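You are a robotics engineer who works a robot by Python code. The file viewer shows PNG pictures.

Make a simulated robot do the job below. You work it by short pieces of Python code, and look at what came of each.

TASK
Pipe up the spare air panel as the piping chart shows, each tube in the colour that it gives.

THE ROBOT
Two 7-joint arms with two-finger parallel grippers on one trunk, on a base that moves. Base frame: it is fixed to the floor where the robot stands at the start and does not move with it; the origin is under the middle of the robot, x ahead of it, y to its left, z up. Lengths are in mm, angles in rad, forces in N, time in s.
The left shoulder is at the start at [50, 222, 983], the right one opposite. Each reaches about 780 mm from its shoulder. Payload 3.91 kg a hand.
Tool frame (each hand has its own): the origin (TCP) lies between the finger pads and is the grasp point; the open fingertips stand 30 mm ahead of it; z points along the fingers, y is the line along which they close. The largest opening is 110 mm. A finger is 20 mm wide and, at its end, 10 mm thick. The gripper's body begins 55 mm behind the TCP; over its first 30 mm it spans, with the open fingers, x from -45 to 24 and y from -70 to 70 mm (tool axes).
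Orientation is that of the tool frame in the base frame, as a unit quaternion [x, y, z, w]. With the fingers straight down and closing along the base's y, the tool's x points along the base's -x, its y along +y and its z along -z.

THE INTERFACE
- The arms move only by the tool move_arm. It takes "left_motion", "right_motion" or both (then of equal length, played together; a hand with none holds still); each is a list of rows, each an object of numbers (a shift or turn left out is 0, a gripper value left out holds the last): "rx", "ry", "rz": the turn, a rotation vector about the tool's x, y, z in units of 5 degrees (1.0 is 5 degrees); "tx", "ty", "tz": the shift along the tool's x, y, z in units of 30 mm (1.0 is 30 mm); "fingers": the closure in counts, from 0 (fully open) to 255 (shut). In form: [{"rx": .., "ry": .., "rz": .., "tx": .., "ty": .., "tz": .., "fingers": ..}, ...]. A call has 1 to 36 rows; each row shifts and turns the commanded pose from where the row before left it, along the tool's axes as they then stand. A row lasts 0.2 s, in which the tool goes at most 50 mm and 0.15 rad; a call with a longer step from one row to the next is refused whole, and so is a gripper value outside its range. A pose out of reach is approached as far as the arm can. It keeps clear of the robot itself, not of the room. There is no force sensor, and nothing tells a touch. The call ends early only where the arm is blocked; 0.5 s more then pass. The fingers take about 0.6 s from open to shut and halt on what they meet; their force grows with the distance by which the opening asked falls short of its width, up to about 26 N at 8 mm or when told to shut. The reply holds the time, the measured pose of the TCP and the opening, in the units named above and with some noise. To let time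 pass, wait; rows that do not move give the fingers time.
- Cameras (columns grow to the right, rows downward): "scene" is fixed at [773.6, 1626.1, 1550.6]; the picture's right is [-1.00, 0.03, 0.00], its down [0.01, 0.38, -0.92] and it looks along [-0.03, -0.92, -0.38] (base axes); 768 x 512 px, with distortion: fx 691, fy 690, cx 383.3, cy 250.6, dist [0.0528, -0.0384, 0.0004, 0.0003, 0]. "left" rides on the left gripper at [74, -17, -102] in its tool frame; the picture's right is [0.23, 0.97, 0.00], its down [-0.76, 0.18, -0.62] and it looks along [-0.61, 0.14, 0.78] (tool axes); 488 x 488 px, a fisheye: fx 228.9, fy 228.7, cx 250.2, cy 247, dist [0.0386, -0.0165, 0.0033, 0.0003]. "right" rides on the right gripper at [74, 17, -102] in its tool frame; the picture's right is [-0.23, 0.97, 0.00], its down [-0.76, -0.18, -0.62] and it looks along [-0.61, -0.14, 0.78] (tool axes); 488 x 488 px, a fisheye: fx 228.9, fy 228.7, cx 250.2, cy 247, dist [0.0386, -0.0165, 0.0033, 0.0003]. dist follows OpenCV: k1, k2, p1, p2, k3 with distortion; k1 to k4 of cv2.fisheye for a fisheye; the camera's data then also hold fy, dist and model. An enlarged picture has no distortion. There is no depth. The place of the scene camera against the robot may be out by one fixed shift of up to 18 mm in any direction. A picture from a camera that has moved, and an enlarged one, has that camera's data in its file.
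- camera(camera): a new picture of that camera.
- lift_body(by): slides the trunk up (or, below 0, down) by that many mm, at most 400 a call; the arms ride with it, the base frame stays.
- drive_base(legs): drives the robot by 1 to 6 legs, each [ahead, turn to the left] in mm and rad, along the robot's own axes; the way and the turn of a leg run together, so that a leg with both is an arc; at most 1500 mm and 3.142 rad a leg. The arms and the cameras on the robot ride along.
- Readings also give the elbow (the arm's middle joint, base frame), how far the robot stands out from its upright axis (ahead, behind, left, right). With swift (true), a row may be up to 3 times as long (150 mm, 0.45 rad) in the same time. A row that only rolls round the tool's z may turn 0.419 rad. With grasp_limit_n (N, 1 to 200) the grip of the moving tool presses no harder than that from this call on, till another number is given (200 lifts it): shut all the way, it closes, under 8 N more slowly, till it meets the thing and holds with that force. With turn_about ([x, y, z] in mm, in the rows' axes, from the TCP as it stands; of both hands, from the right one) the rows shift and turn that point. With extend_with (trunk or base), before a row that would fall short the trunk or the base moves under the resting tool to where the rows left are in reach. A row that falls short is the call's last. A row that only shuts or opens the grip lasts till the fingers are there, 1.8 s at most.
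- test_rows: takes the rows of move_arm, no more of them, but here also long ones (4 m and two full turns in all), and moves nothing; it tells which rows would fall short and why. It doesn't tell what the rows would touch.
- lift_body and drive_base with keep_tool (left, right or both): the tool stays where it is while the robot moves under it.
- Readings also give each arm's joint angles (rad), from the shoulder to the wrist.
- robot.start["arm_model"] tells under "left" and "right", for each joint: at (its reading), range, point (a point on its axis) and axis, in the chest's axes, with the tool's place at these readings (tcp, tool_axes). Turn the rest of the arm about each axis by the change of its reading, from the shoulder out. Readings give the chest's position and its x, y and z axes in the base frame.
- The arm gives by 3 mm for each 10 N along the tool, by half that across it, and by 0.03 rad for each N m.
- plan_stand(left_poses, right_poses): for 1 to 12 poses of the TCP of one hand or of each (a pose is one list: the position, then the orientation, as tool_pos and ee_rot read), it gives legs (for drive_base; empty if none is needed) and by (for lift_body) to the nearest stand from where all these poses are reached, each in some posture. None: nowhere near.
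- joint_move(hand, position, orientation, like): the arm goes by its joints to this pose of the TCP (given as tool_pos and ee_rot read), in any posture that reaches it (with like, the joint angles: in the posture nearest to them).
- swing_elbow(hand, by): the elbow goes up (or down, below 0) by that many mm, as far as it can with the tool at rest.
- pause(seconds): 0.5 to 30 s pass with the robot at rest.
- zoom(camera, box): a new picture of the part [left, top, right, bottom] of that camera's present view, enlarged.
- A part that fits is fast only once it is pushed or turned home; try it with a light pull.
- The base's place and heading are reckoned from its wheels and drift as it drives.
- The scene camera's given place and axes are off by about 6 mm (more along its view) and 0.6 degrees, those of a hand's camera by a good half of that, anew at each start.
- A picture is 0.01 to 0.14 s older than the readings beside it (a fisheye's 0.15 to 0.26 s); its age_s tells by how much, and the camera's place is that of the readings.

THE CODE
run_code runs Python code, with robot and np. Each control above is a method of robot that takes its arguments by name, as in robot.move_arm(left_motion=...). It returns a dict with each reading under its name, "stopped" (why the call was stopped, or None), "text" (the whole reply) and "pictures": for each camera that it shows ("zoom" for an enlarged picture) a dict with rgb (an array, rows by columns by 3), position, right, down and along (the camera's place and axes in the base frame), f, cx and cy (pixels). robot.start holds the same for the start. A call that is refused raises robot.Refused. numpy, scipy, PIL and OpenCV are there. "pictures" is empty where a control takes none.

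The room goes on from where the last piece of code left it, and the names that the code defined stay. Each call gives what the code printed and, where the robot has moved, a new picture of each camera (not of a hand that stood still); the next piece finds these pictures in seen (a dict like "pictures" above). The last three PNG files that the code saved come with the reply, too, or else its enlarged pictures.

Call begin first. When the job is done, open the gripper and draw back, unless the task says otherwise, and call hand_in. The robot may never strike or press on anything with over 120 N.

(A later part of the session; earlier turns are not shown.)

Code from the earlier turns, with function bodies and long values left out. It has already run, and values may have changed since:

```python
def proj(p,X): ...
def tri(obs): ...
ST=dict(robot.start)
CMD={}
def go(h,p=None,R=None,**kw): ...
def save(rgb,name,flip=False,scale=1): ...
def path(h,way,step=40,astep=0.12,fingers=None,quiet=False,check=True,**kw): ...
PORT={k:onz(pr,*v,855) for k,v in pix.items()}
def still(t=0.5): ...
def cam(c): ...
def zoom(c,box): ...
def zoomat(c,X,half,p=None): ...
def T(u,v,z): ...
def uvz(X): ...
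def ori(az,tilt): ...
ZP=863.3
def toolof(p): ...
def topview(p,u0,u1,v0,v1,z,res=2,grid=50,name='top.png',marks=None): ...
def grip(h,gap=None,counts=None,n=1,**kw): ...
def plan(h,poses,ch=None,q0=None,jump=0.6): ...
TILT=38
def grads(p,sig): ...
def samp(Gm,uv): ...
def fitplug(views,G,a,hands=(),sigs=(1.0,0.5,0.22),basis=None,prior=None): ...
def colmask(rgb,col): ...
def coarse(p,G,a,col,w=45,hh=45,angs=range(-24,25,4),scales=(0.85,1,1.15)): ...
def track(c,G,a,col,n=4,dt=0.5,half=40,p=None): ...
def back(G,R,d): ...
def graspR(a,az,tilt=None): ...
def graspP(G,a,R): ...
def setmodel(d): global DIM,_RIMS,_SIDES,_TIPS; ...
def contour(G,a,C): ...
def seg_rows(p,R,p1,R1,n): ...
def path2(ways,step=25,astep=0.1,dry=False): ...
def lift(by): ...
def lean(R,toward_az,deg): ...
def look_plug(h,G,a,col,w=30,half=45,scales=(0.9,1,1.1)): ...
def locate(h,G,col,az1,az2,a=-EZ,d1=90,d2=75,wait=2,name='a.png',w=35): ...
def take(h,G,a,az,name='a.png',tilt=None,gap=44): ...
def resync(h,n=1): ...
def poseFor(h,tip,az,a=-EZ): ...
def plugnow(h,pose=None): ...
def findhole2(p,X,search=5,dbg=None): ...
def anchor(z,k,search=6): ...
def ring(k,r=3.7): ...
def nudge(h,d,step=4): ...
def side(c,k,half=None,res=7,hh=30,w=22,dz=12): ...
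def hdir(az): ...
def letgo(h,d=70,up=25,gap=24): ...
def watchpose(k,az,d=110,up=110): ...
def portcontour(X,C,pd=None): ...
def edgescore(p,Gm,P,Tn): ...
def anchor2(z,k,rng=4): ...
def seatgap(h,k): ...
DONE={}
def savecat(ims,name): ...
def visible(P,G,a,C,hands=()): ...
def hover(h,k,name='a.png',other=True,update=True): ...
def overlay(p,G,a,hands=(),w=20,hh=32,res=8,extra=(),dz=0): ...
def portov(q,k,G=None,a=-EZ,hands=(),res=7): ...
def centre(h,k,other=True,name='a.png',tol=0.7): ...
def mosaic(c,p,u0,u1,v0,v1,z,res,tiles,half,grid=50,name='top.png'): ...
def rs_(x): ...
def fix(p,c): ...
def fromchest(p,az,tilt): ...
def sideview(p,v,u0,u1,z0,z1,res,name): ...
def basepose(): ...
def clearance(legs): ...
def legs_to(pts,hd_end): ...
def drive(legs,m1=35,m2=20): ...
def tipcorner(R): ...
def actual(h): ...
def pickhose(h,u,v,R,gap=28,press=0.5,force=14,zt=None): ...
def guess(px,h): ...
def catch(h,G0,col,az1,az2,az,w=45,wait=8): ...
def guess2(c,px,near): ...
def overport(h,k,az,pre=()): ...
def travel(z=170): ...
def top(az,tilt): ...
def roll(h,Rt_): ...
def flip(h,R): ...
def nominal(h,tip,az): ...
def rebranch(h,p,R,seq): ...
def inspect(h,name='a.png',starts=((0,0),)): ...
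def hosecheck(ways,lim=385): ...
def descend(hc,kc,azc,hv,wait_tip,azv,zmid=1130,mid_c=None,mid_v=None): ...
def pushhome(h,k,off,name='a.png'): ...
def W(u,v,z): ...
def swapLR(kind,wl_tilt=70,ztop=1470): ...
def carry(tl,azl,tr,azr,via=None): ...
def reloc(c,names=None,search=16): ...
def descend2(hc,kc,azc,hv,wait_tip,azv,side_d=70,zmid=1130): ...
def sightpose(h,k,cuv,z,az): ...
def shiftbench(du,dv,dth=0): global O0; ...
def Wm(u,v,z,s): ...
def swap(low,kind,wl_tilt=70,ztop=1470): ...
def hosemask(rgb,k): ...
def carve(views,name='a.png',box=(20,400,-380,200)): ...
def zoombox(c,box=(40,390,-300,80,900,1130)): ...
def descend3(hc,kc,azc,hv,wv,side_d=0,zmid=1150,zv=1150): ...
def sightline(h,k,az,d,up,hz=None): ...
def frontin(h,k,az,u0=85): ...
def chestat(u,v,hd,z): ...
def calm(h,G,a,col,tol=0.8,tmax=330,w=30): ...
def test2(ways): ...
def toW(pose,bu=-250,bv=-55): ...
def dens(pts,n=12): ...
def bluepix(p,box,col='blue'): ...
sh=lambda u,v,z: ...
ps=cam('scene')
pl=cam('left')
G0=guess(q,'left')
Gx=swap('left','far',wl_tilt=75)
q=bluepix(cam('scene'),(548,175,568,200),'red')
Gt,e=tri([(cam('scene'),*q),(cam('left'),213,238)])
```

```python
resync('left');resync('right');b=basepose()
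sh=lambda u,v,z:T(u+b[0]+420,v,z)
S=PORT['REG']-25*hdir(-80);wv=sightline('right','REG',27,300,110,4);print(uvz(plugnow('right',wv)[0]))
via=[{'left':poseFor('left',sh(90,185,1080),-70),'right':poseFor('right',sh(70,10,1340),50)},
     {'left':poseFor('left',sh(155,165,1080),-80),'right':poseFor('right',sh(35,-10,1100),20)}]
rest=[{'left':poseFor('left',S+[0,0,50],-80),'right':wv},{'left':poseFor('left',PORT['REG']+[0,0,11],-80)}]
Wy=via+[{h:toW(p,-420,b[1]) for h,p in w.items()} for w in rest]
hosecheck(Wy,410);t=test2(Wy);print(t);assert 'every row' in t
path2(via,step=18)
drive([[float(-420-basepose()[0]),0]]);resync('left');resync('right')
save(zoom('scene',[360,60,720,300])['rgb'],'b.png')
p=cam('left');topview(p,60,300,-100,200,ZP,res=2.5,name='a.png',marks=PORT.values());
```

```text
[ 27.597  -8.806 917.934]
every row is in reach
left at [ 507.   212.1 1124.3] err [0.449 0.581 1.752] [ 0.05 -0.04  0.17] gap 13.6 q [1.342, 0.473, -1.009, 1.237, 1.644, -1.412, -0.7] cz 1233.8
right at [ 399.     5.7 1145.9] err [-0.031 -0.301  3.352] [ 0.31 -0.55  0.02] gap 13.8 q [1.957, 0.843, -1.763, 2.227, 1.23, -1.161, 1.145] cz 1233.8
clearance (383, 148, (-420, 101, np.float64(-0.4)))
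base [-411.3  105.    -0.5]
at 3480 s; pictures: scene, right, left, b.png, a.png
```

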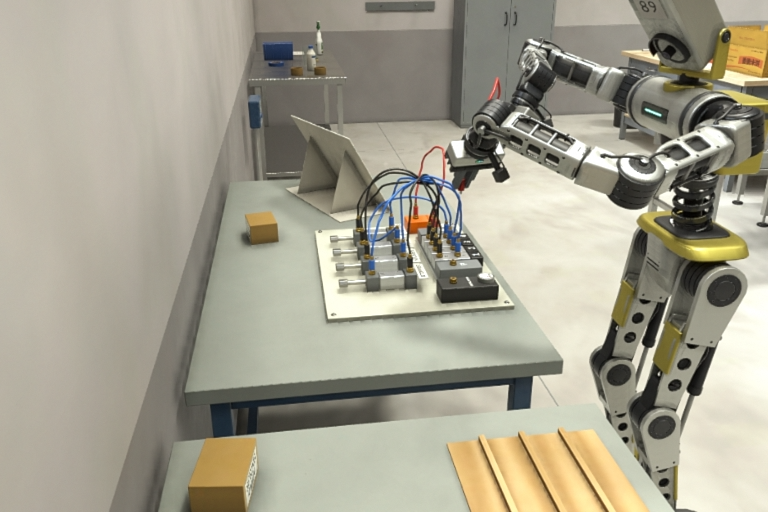

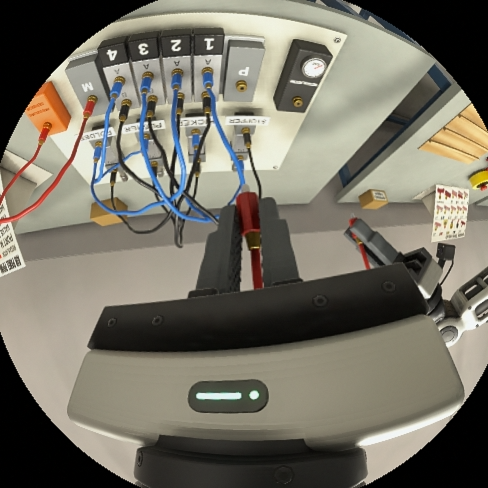

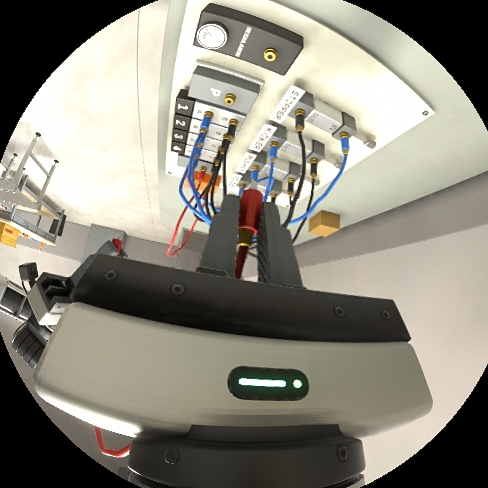

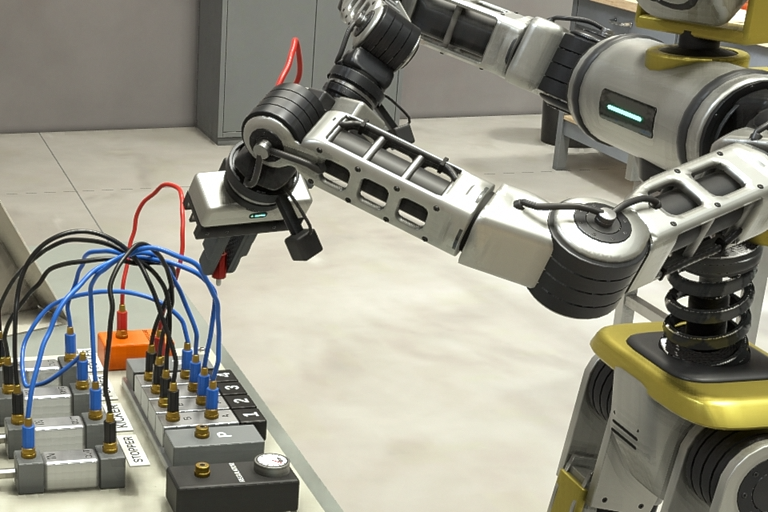

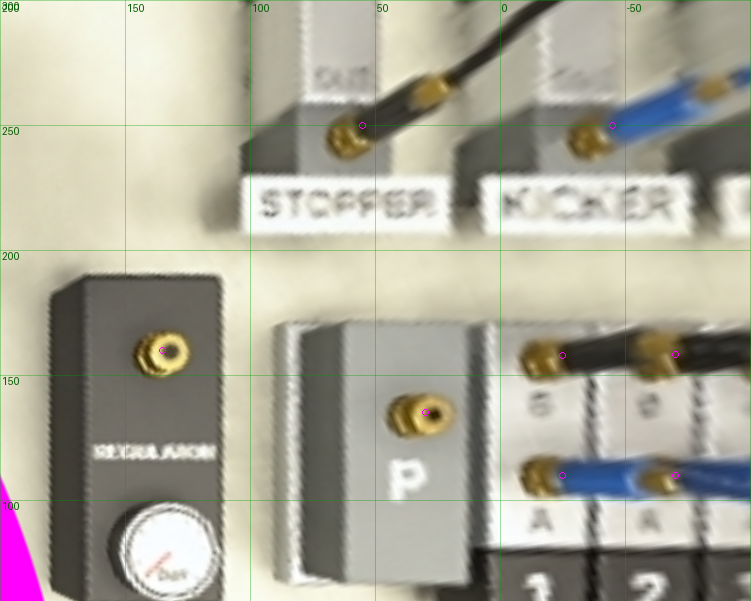

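```python
shiftbench(-0.5,-3)
S=PORT['REG']-25*hdir(-80);wv=sightline('right','REG',27,300,110,4)
path2([{'left':poseFor('left',S+[0,0,50],-80),'right':wv}],step=15)
path('left',[poseFor('left',PORT['REG']+[0,0,30],-80),poseFor('left',PORT['REG']+[0,0,12],-80)],step=10,quiet=True);still(1)
save(zoom('scene',[360,100,660,320])['rgb'],'a.png')
hover('left','REG','b.png',update=False)
```

```text
left at [587.4 213.7 955.7] err [-0.606  1.415 -0.148] [-0.01  0.01  0.06] gap 13.6 q [1.038, 0.433, -1.051, 1.141, 1.532, -1.157, -0.913] cz 1239.7
right at [470.4  16.  938.8] err [-0.199  0.192  0.318] [-0.2  -0.13  0.05] gap 13.8 q [1.435, 0.639, -2.0, 2.121, 0.48, -1.244, 1.745] cz 1239.7
REG tip [-1.19  0.23 10.99] lean [ 0.3 -0.4] in tool [ 2.3  0.4 24.2] 37.6 shifts [0.7, 1.8] port [7.2, 7.5] fit 8.9
at 3487 s; pictures: scene, right, left, a.png, b.png
```

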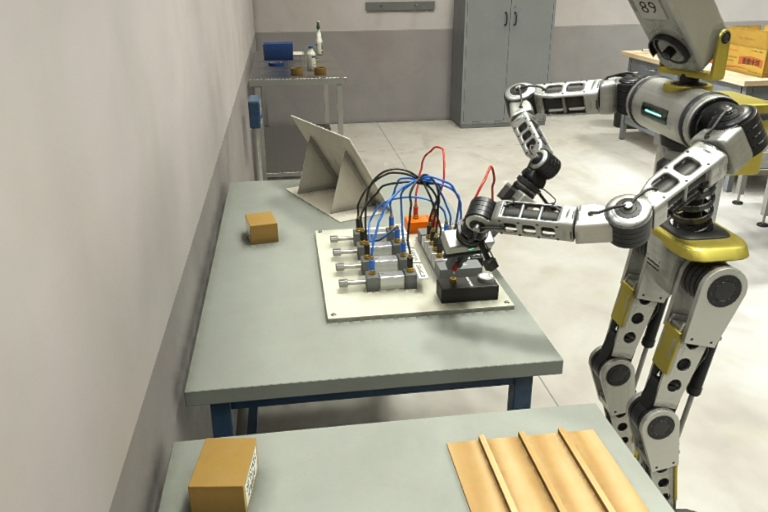

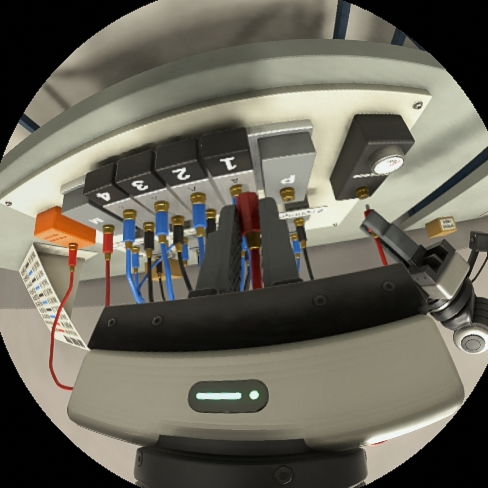

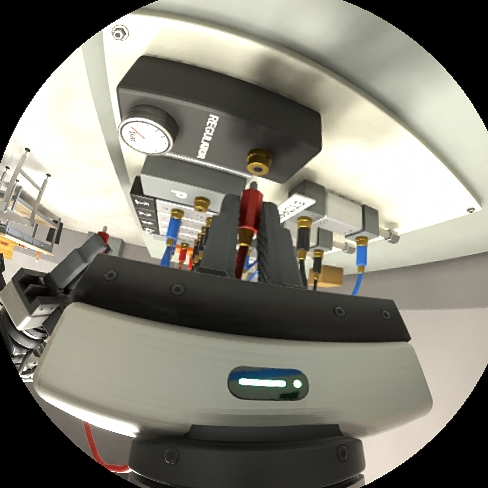

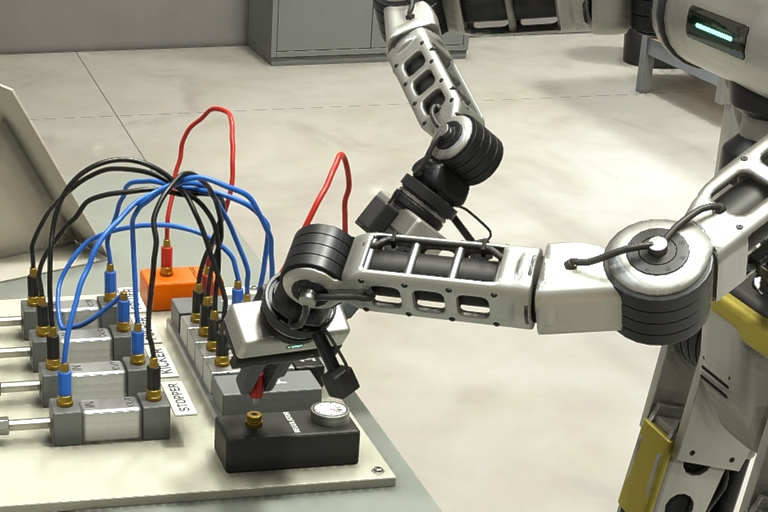

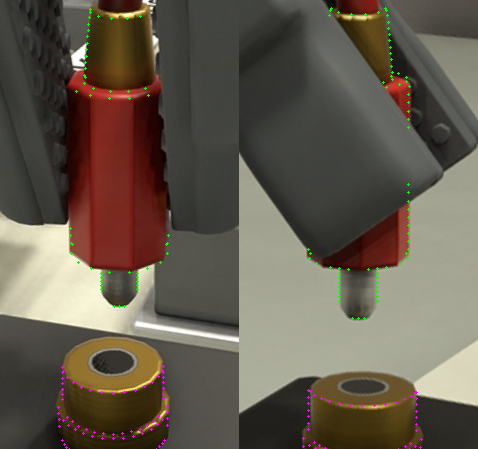

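```python
off=centre('left','REG');print(off)
```

```text
REG tip [-1.19  0.24 10.99] lean [ 0.3 -0.4] in tool [ 2.3  0.4 24.2] 37.6 shifts [0.7, 1.8] port [7.2, 7.6] fit 8.9
REG tip [-0.27 -0.54  5.29] lean [ 0.3 -0.4] in tool [ 2.1  0.4 24.5] 37.6 shifts [1.5, 1.9] port [6.9, 7.4] fit 9.1
REG tip [-0.21 -0.35  3.68] lean [ 0.2 -0.1] in tool [ 2.   0.5 24.9] 37.9 shifts [1.9, 1.9] port [6.9, 7.2] fit 8.9
[-0.168 -0.374  3.68 ]
at 3490 s; pictures: scene, left, a.png
```

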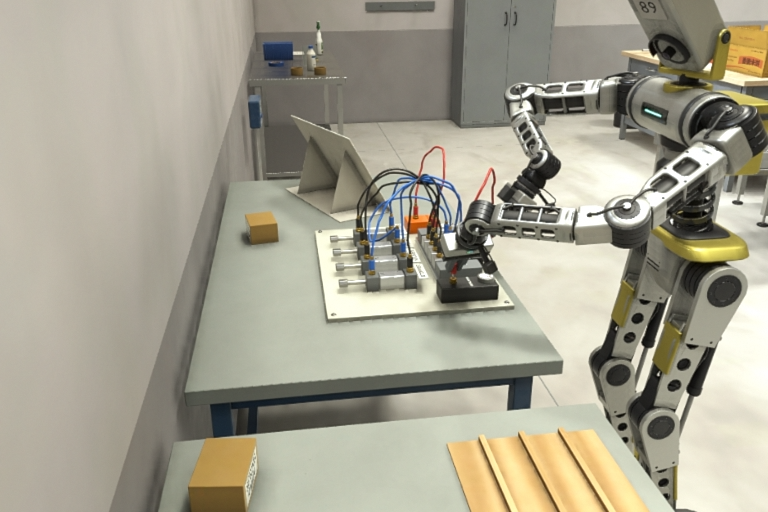

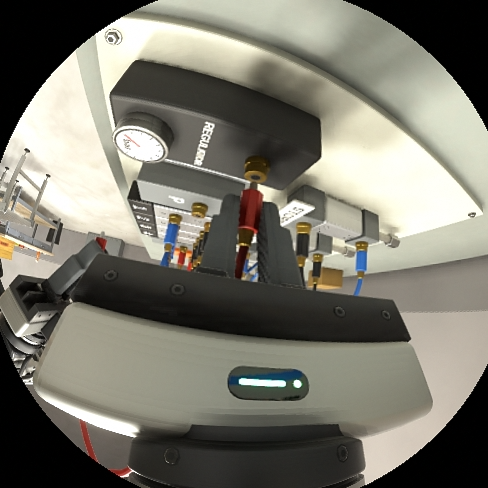

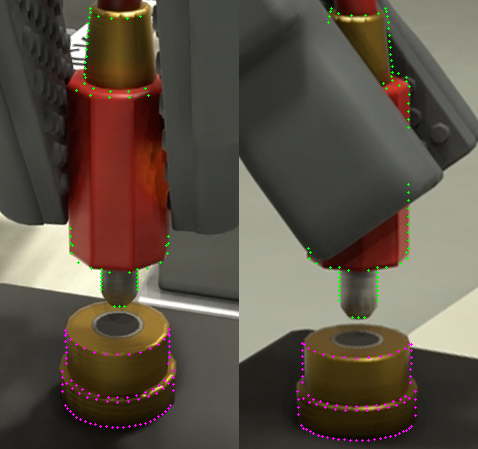

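```python
pushhome('left','REG',off,'c.png')
letgo('left',d=70,up=30)
wp=sightline('left','P',-80,310,110);print(uvz(wp[0]))
path('left',[wp+(15,)]);grip('left',70)
resync('right')
path('right',[poseFor('right',T(85,36,915),-10)+(10,),poseFor('right',PORT['P']+[0,0,30],-14)+(8,),poseFor('right',PORT['P']+[0,0,11],-14)+(8,)],quiet=True);still(1)
save(zoom('scene',[360,100,660,320])['rgb'],'a.png')
hover('right','P','b.png',update=False)
```

```text
REG entered: gap 6.6 lat 0.1 slip -0.2 | over 6.5: gap -0.4 slip -0.1 | pulled: gap -0.1 slip -0.2
left gap 23.7 None
[118.941 218.972 938.482]
left at [548.7 255.8 937.6] err [ 0.18   1.059 -0.882] [0.02 0.17 0.27] gap 23.7 q [0.941, 0.611, -1.014, 1.34, 1.553, -1.152, -0.906] cz 1232.2
left gap 70.1 None
P tip [-3.85 -4.47  9.78] lean [-0.2  0.2] in tool [ 3.5 -0.  24.4] 37.9 shifts [2.3, 1.4] port [6.4, 6.5] fit 7.8
at 3505 s; pictures: scene, right, left, c.png, a.png, b.png
```

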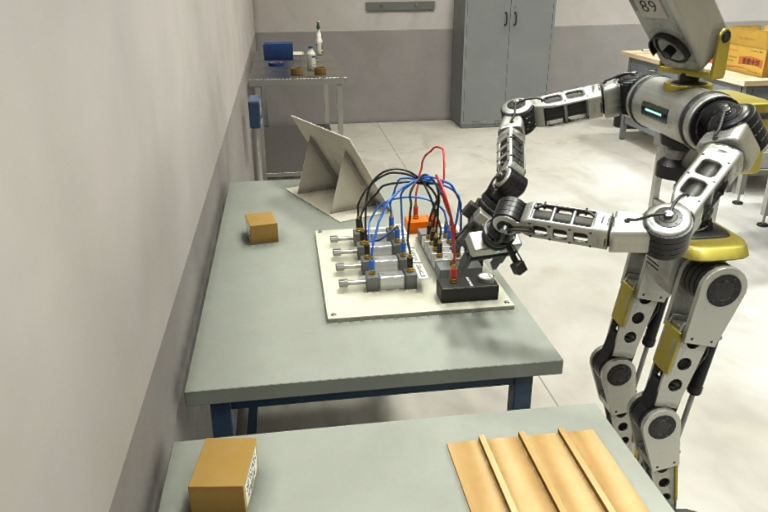

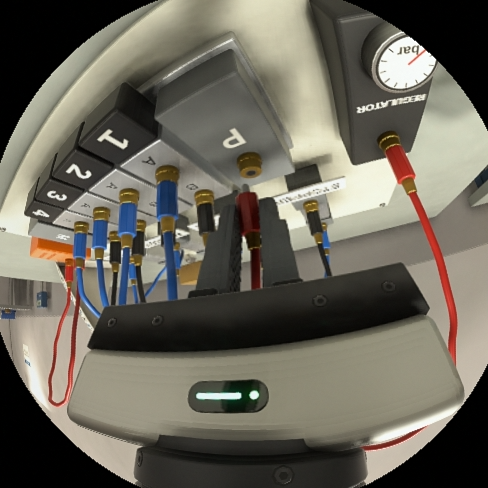

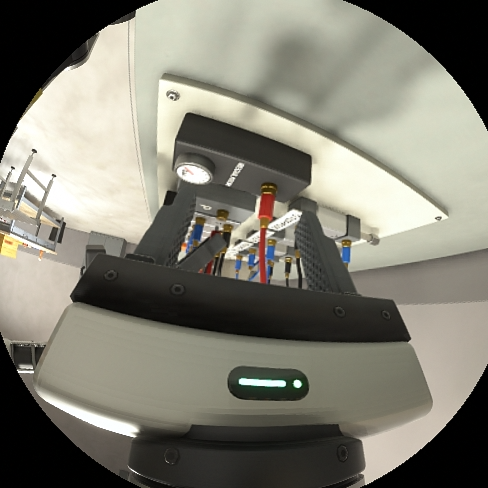

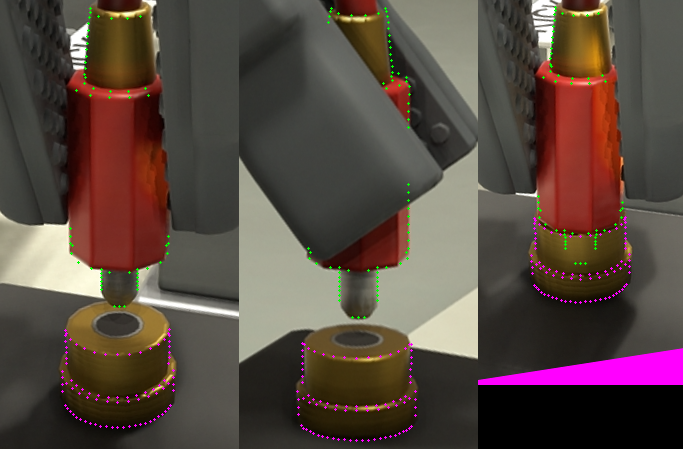

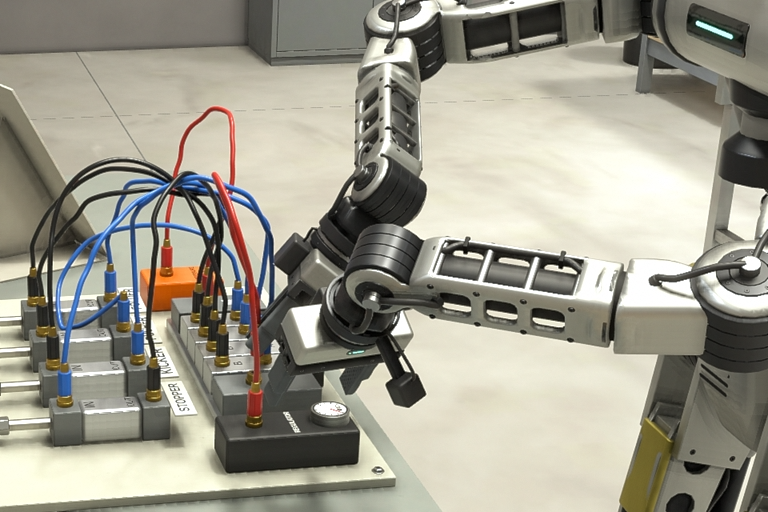

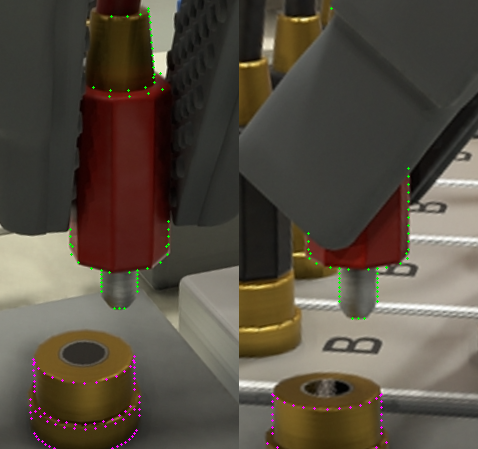

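```python
off=centre('right','P');print(off)
```

```text
P tip [-3.85 -4.46  9.78] lean [-0.2  0.2] in tool [ 3.5 -0.  24.4] 37.9 shifts [2.3, 1.4] port [6.4, 6.5] fit 7.8
P tip [-0.27  0.88  6.62] lean [0.2 0.3] in tool [ 3.6  0.  24.3] 37.6 shifts [3.3, 1.3] port [6.3, 6.3] fit 8.1
P tip [0.91 0.61 4.71] lean [0.1 0.3] in tool [ 3.4  0.  24.5] 37.7 shifts [2.3, 1.3] port [6.3, 6.2] fit 8.0
P tip [-0.08 -0.71  3.33] lean [-0.5  0.5] in tool [ 3.4  0.  24.5] 38.3 shifts [4.0, 1.3] port [6.2, 6.1] fit 7.7
P tip [-0.43 -0.49  1.87] lean [-0.5  0.4] in tool [ 3.3 -0.  24.8] 38.4 shifts [3.3, 1.3] port [6.2, 6.2] fit 7.7
[-0.376 -0.538  1.872]
at 3511 s; pictures: scene, right, a.png
```

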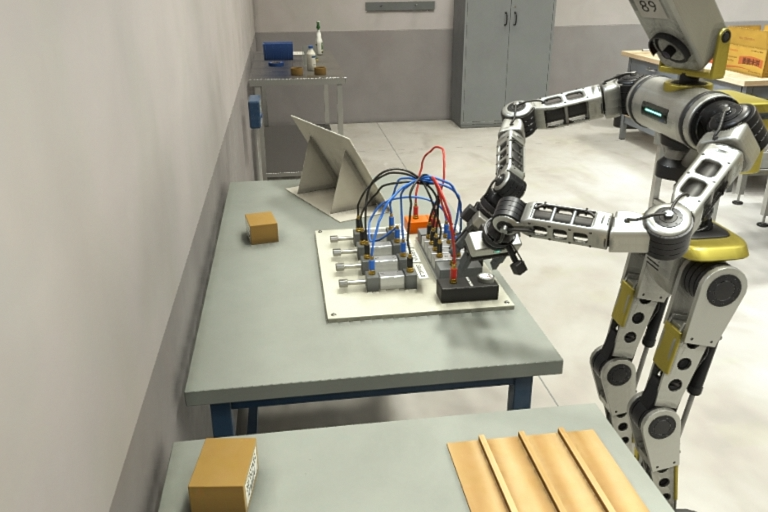

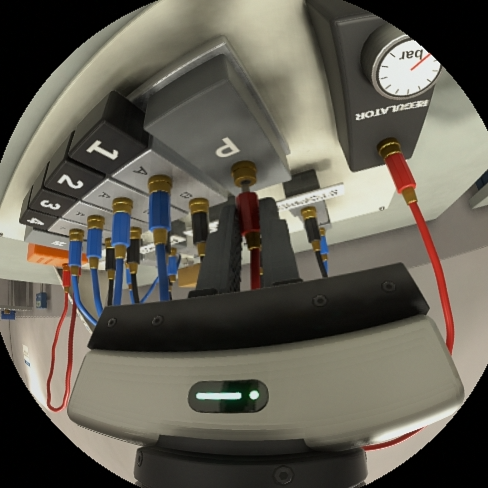

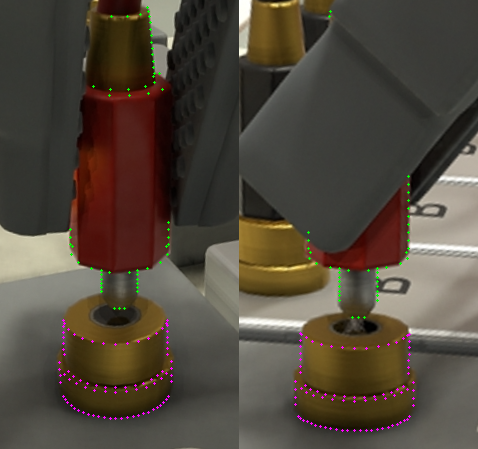

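```python
pushhome('right','P',off,'b.png')
letgo('right',d=70,up=30)
go('left',T(90,260,990),step=15)
drive([[-120,0]]);still(3)
save(zoom('scene',[330,130,540,310])['rgb'],'a.png');print(sorted(DONE),len(DONE))
```

```text
P entered: gap 6.3 lat 0.2 slip 0.0 | over 6.5: gap -0.9 slip 0.4 | pulled: gap -0.8 slip 0.4
right gap 24.6 None
left at [515.  293.3 991.7] err [-0.157  1.038  1.7  ] [-0.16  0.12  0.2 ] gap 70.1 q [0.941, 0.796, -0.944, 1.56, 1.621, -1.234, -0.833] cz 1232.9
clearance (379, 144, (-531, 109, np.float64(-0.5)))
base [-537.5  106.6   -0.4]
['A1', 'A2', 'A3', 'A4', 'B1', 'B2', 'B3', 'B4', 'FI', 'FO', 'KI', 'KO', 'M', 'P', 'PI', 'PO', 'REG', 'SEN', 'SI', 'SO'] 20
at 3527 s; pictures: scene, right, left, b.png, a.png
```

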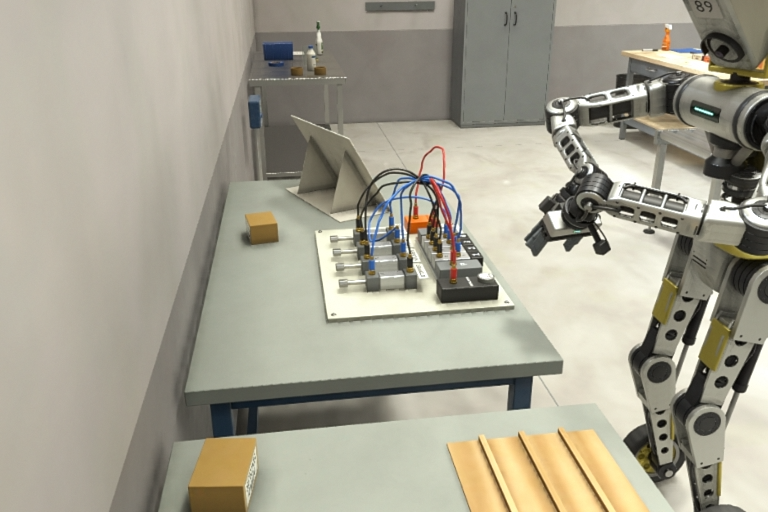

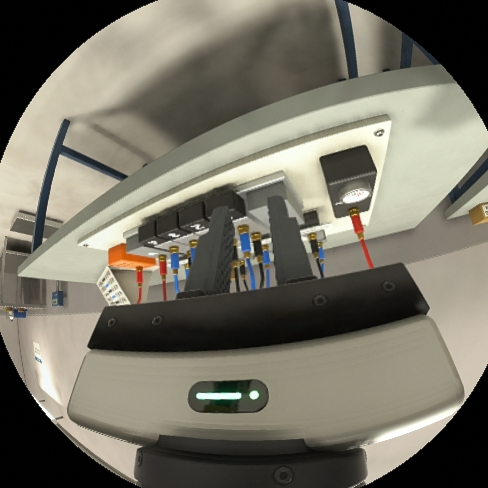

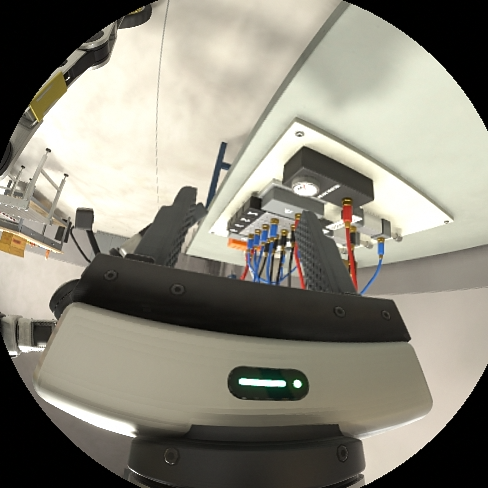

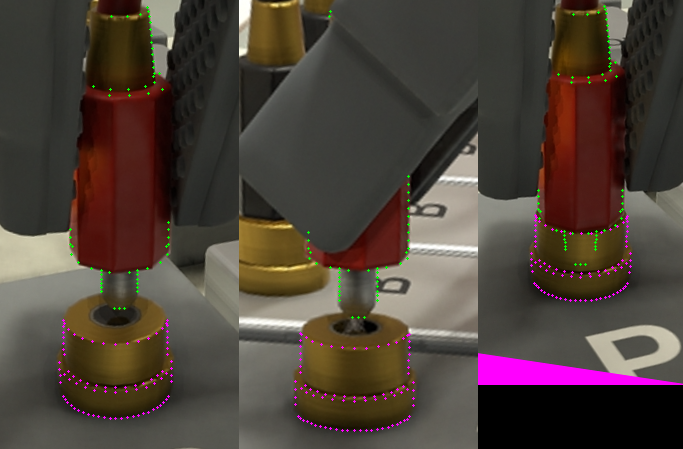

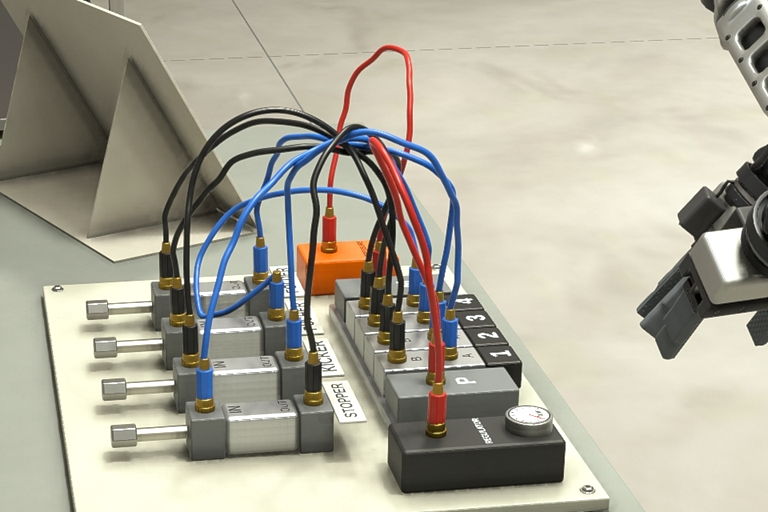

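```python
save(zoom('scene',[345,215,429,285])['rgb'],'a.png')
save(zoom('scene',[405,205,495,290])['rgb'],'b.png')
path2([{'left':(T(-10,330,1080),ori(-50,TILT)),'right':(T(-60,-60,1000),ori(-5,TILT))}])
grip('right',110);grip('left',110);still(1)
p=cam('right')
ims=[zoomat('right',X,h,p)['rgb'] for X,h in ((T(130,-240,885),42),(T(130,-95,885),52),(T(145,80,885),52))]
save(np.hstack([np.rot90(i,2) for i in ims]),'c.png')
```

```text
left at [ 409.6  352.8 1077.9] err [ 1.666  2.202 -2.1  ] [0.22 0.11 0.16] gap 70.1 q [1.025, 0.979, -0.857, 1.73, 1.477, -1.21, -0.265] cz 1234.3
right at [401.9 -42.6 999.3] err [-0.115 -0.051 -0.7  ] [-0.05 -0.18  0.11] gap 24.6 q [1.546, 0.78, -1.859, 2.084, 0.71, -1.269, 1.602] cz 1234.3
right gap 110.2 None
left gap 109.9 None
at 3532 s; pictures: scene, right, left, a.png, b.png, c.png
```

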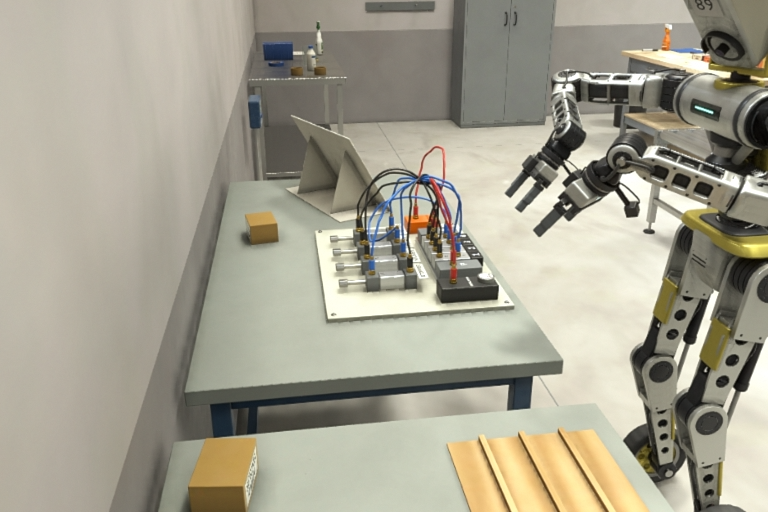

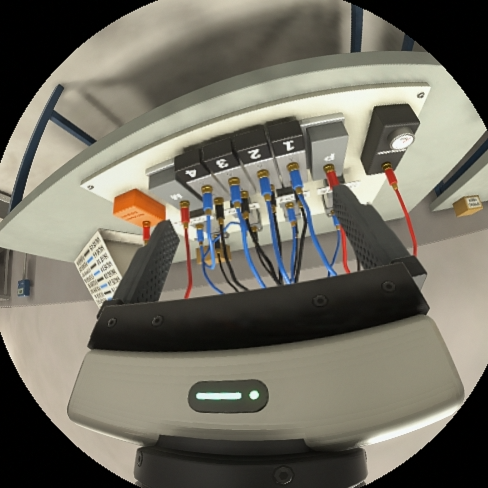

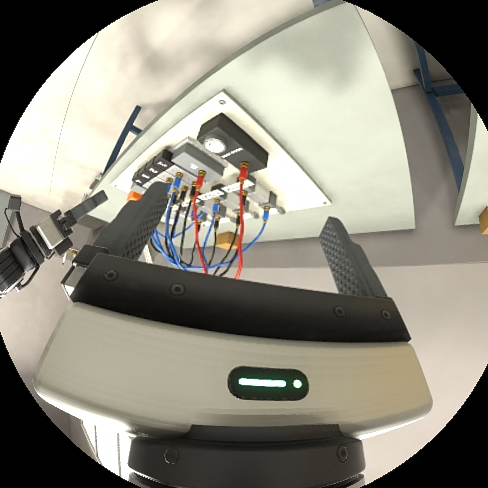

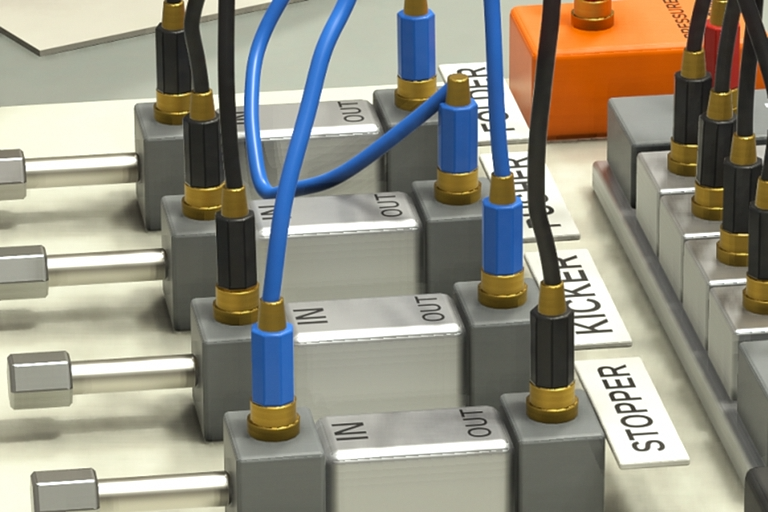

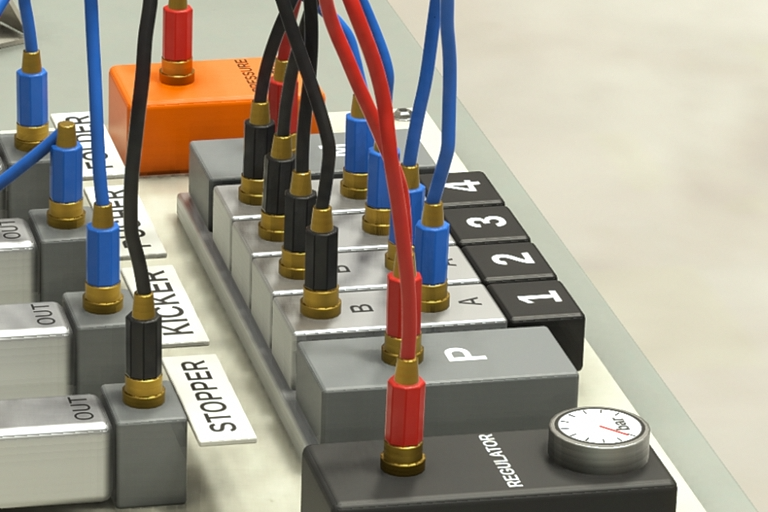

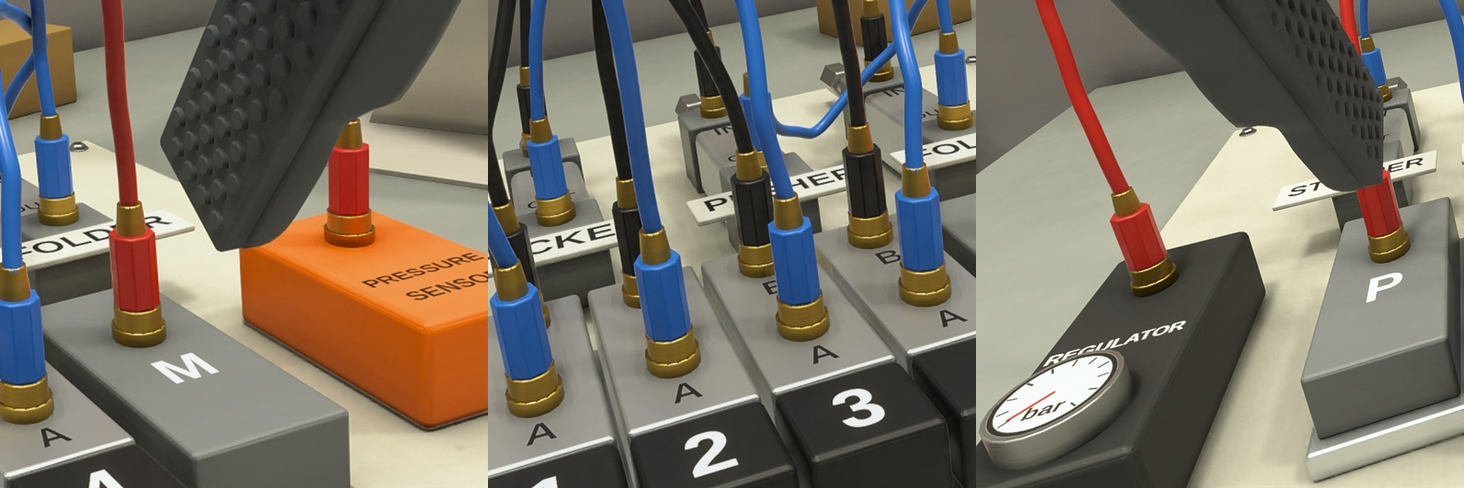

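```python
drive([[-120,0]])
path2([{'left':(W(200,230,1100),ori(-25,TILT)),'right':(W(200,-320,1100),ori(20,TILT))}]);still(10)
p=cam('scene');s0=robot.start['pictures']['scene']['rgb']
save(np.hstack([s0[90:430,170:590],p['rgb'][90:430,170:590]]).repeat(2,0).repeat(2,1),'a.png')
save(zoom('scene',[330,135,525,320])['rgb'],'b.png')
print(ST['left_finger_gap'],ST['right_finger_gap'],uvz(CMD['left'][0]),uvz(CMD['right'][0]))
```

```text
clearance (506, 272, (-658, 107, np.float64(-0.4)))
base [-657.8  105.7   -0.2]
left at [ 190.   388.6 1100.1] err [-2.651  1.248  0.1  ] [ 0.16 -0.15 -0.38] gap 109.9 q [0.874, 1.424, -0.773, 2.21, 1.339, -1.08, 0.349] cz 1235.4
right at [ 253.9 -161.  1096.6] err [-0.471 -1.826 -3.4  ] [0.01 0.09 0.12] gap 110.2 q [1.799, 1.377, -1.773, 2.238, 1.26, -0.99, 0.606] cz 1235.4
109.9 110.2 [-219.799  390.68  1100.   ] [-219.799 -159.32  1100.   ]
at 3546 s; pictures: scene, right, left, a.png, b.png
```

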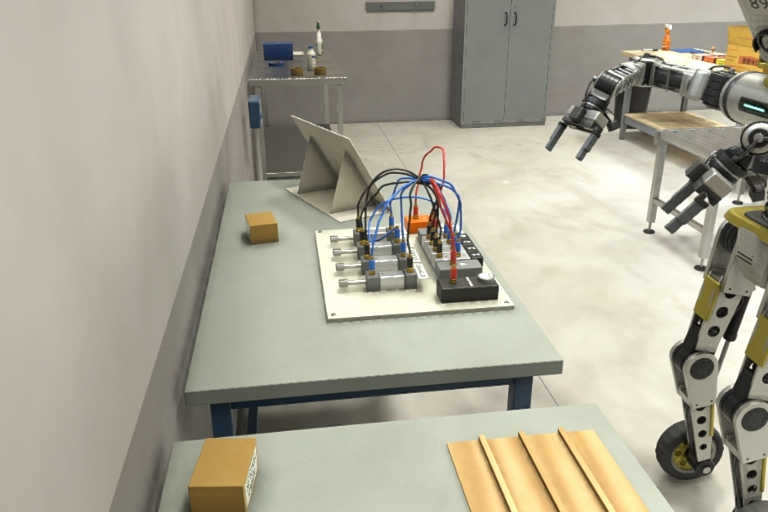

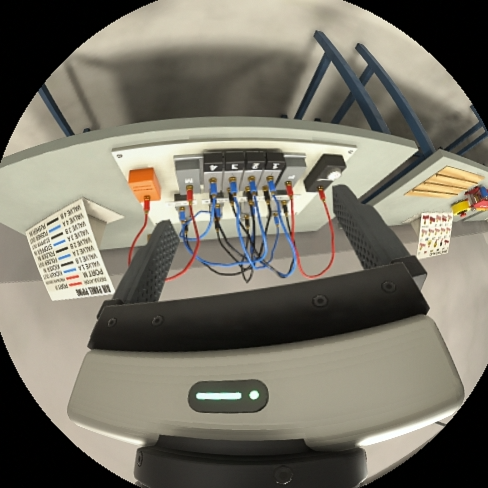

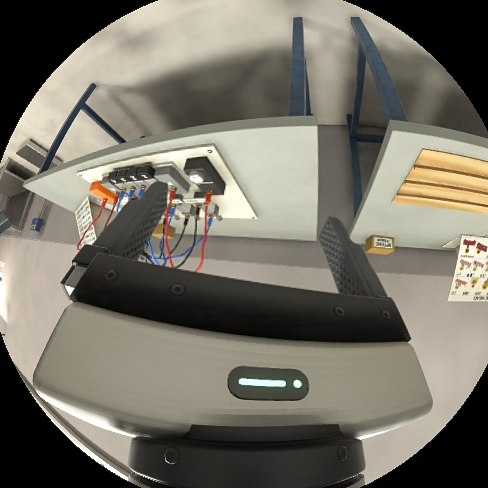

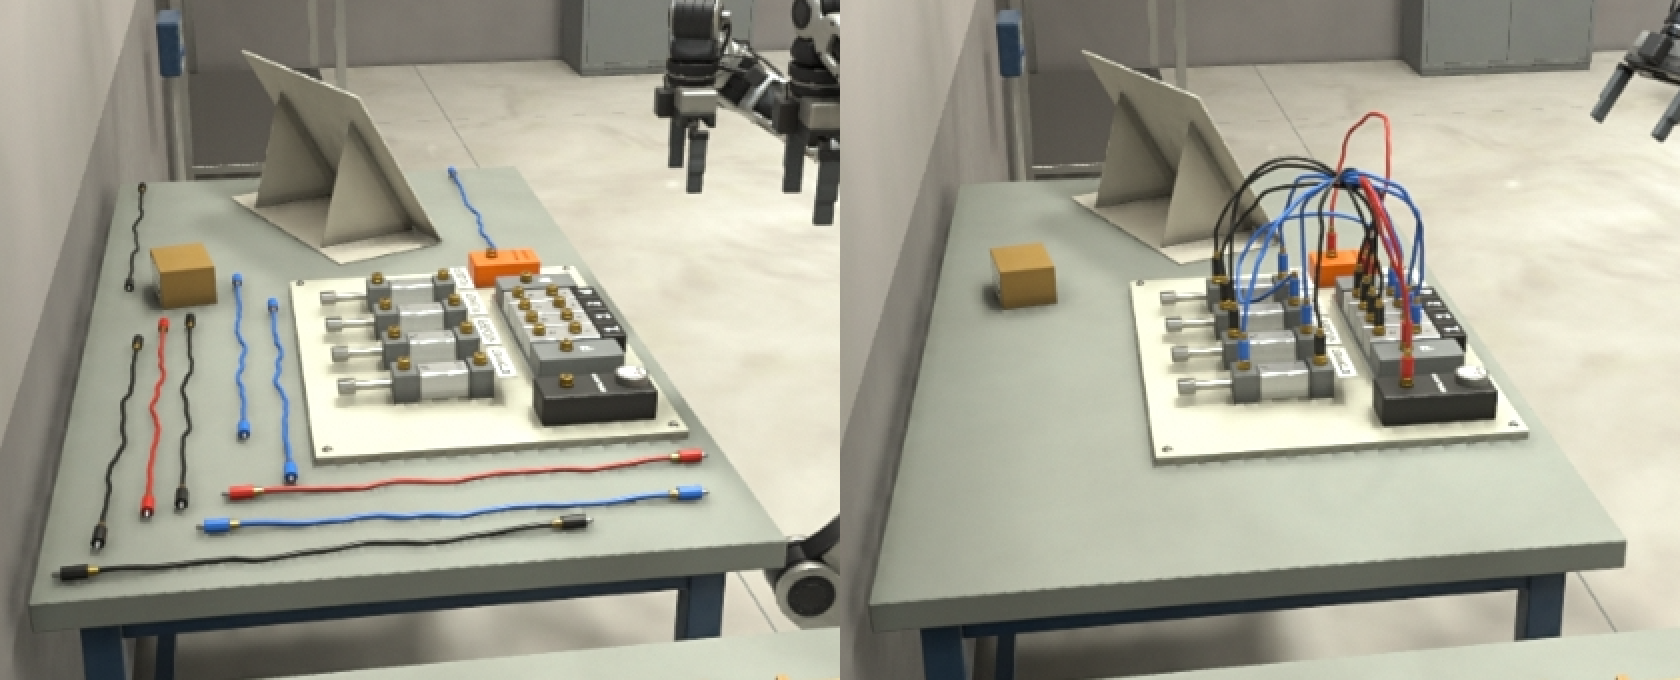

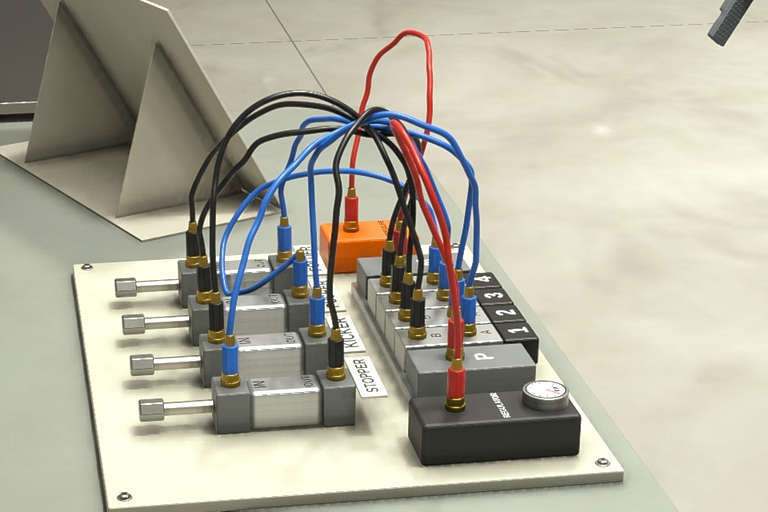

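Request:
hand_in()

```text
Handed in.
```

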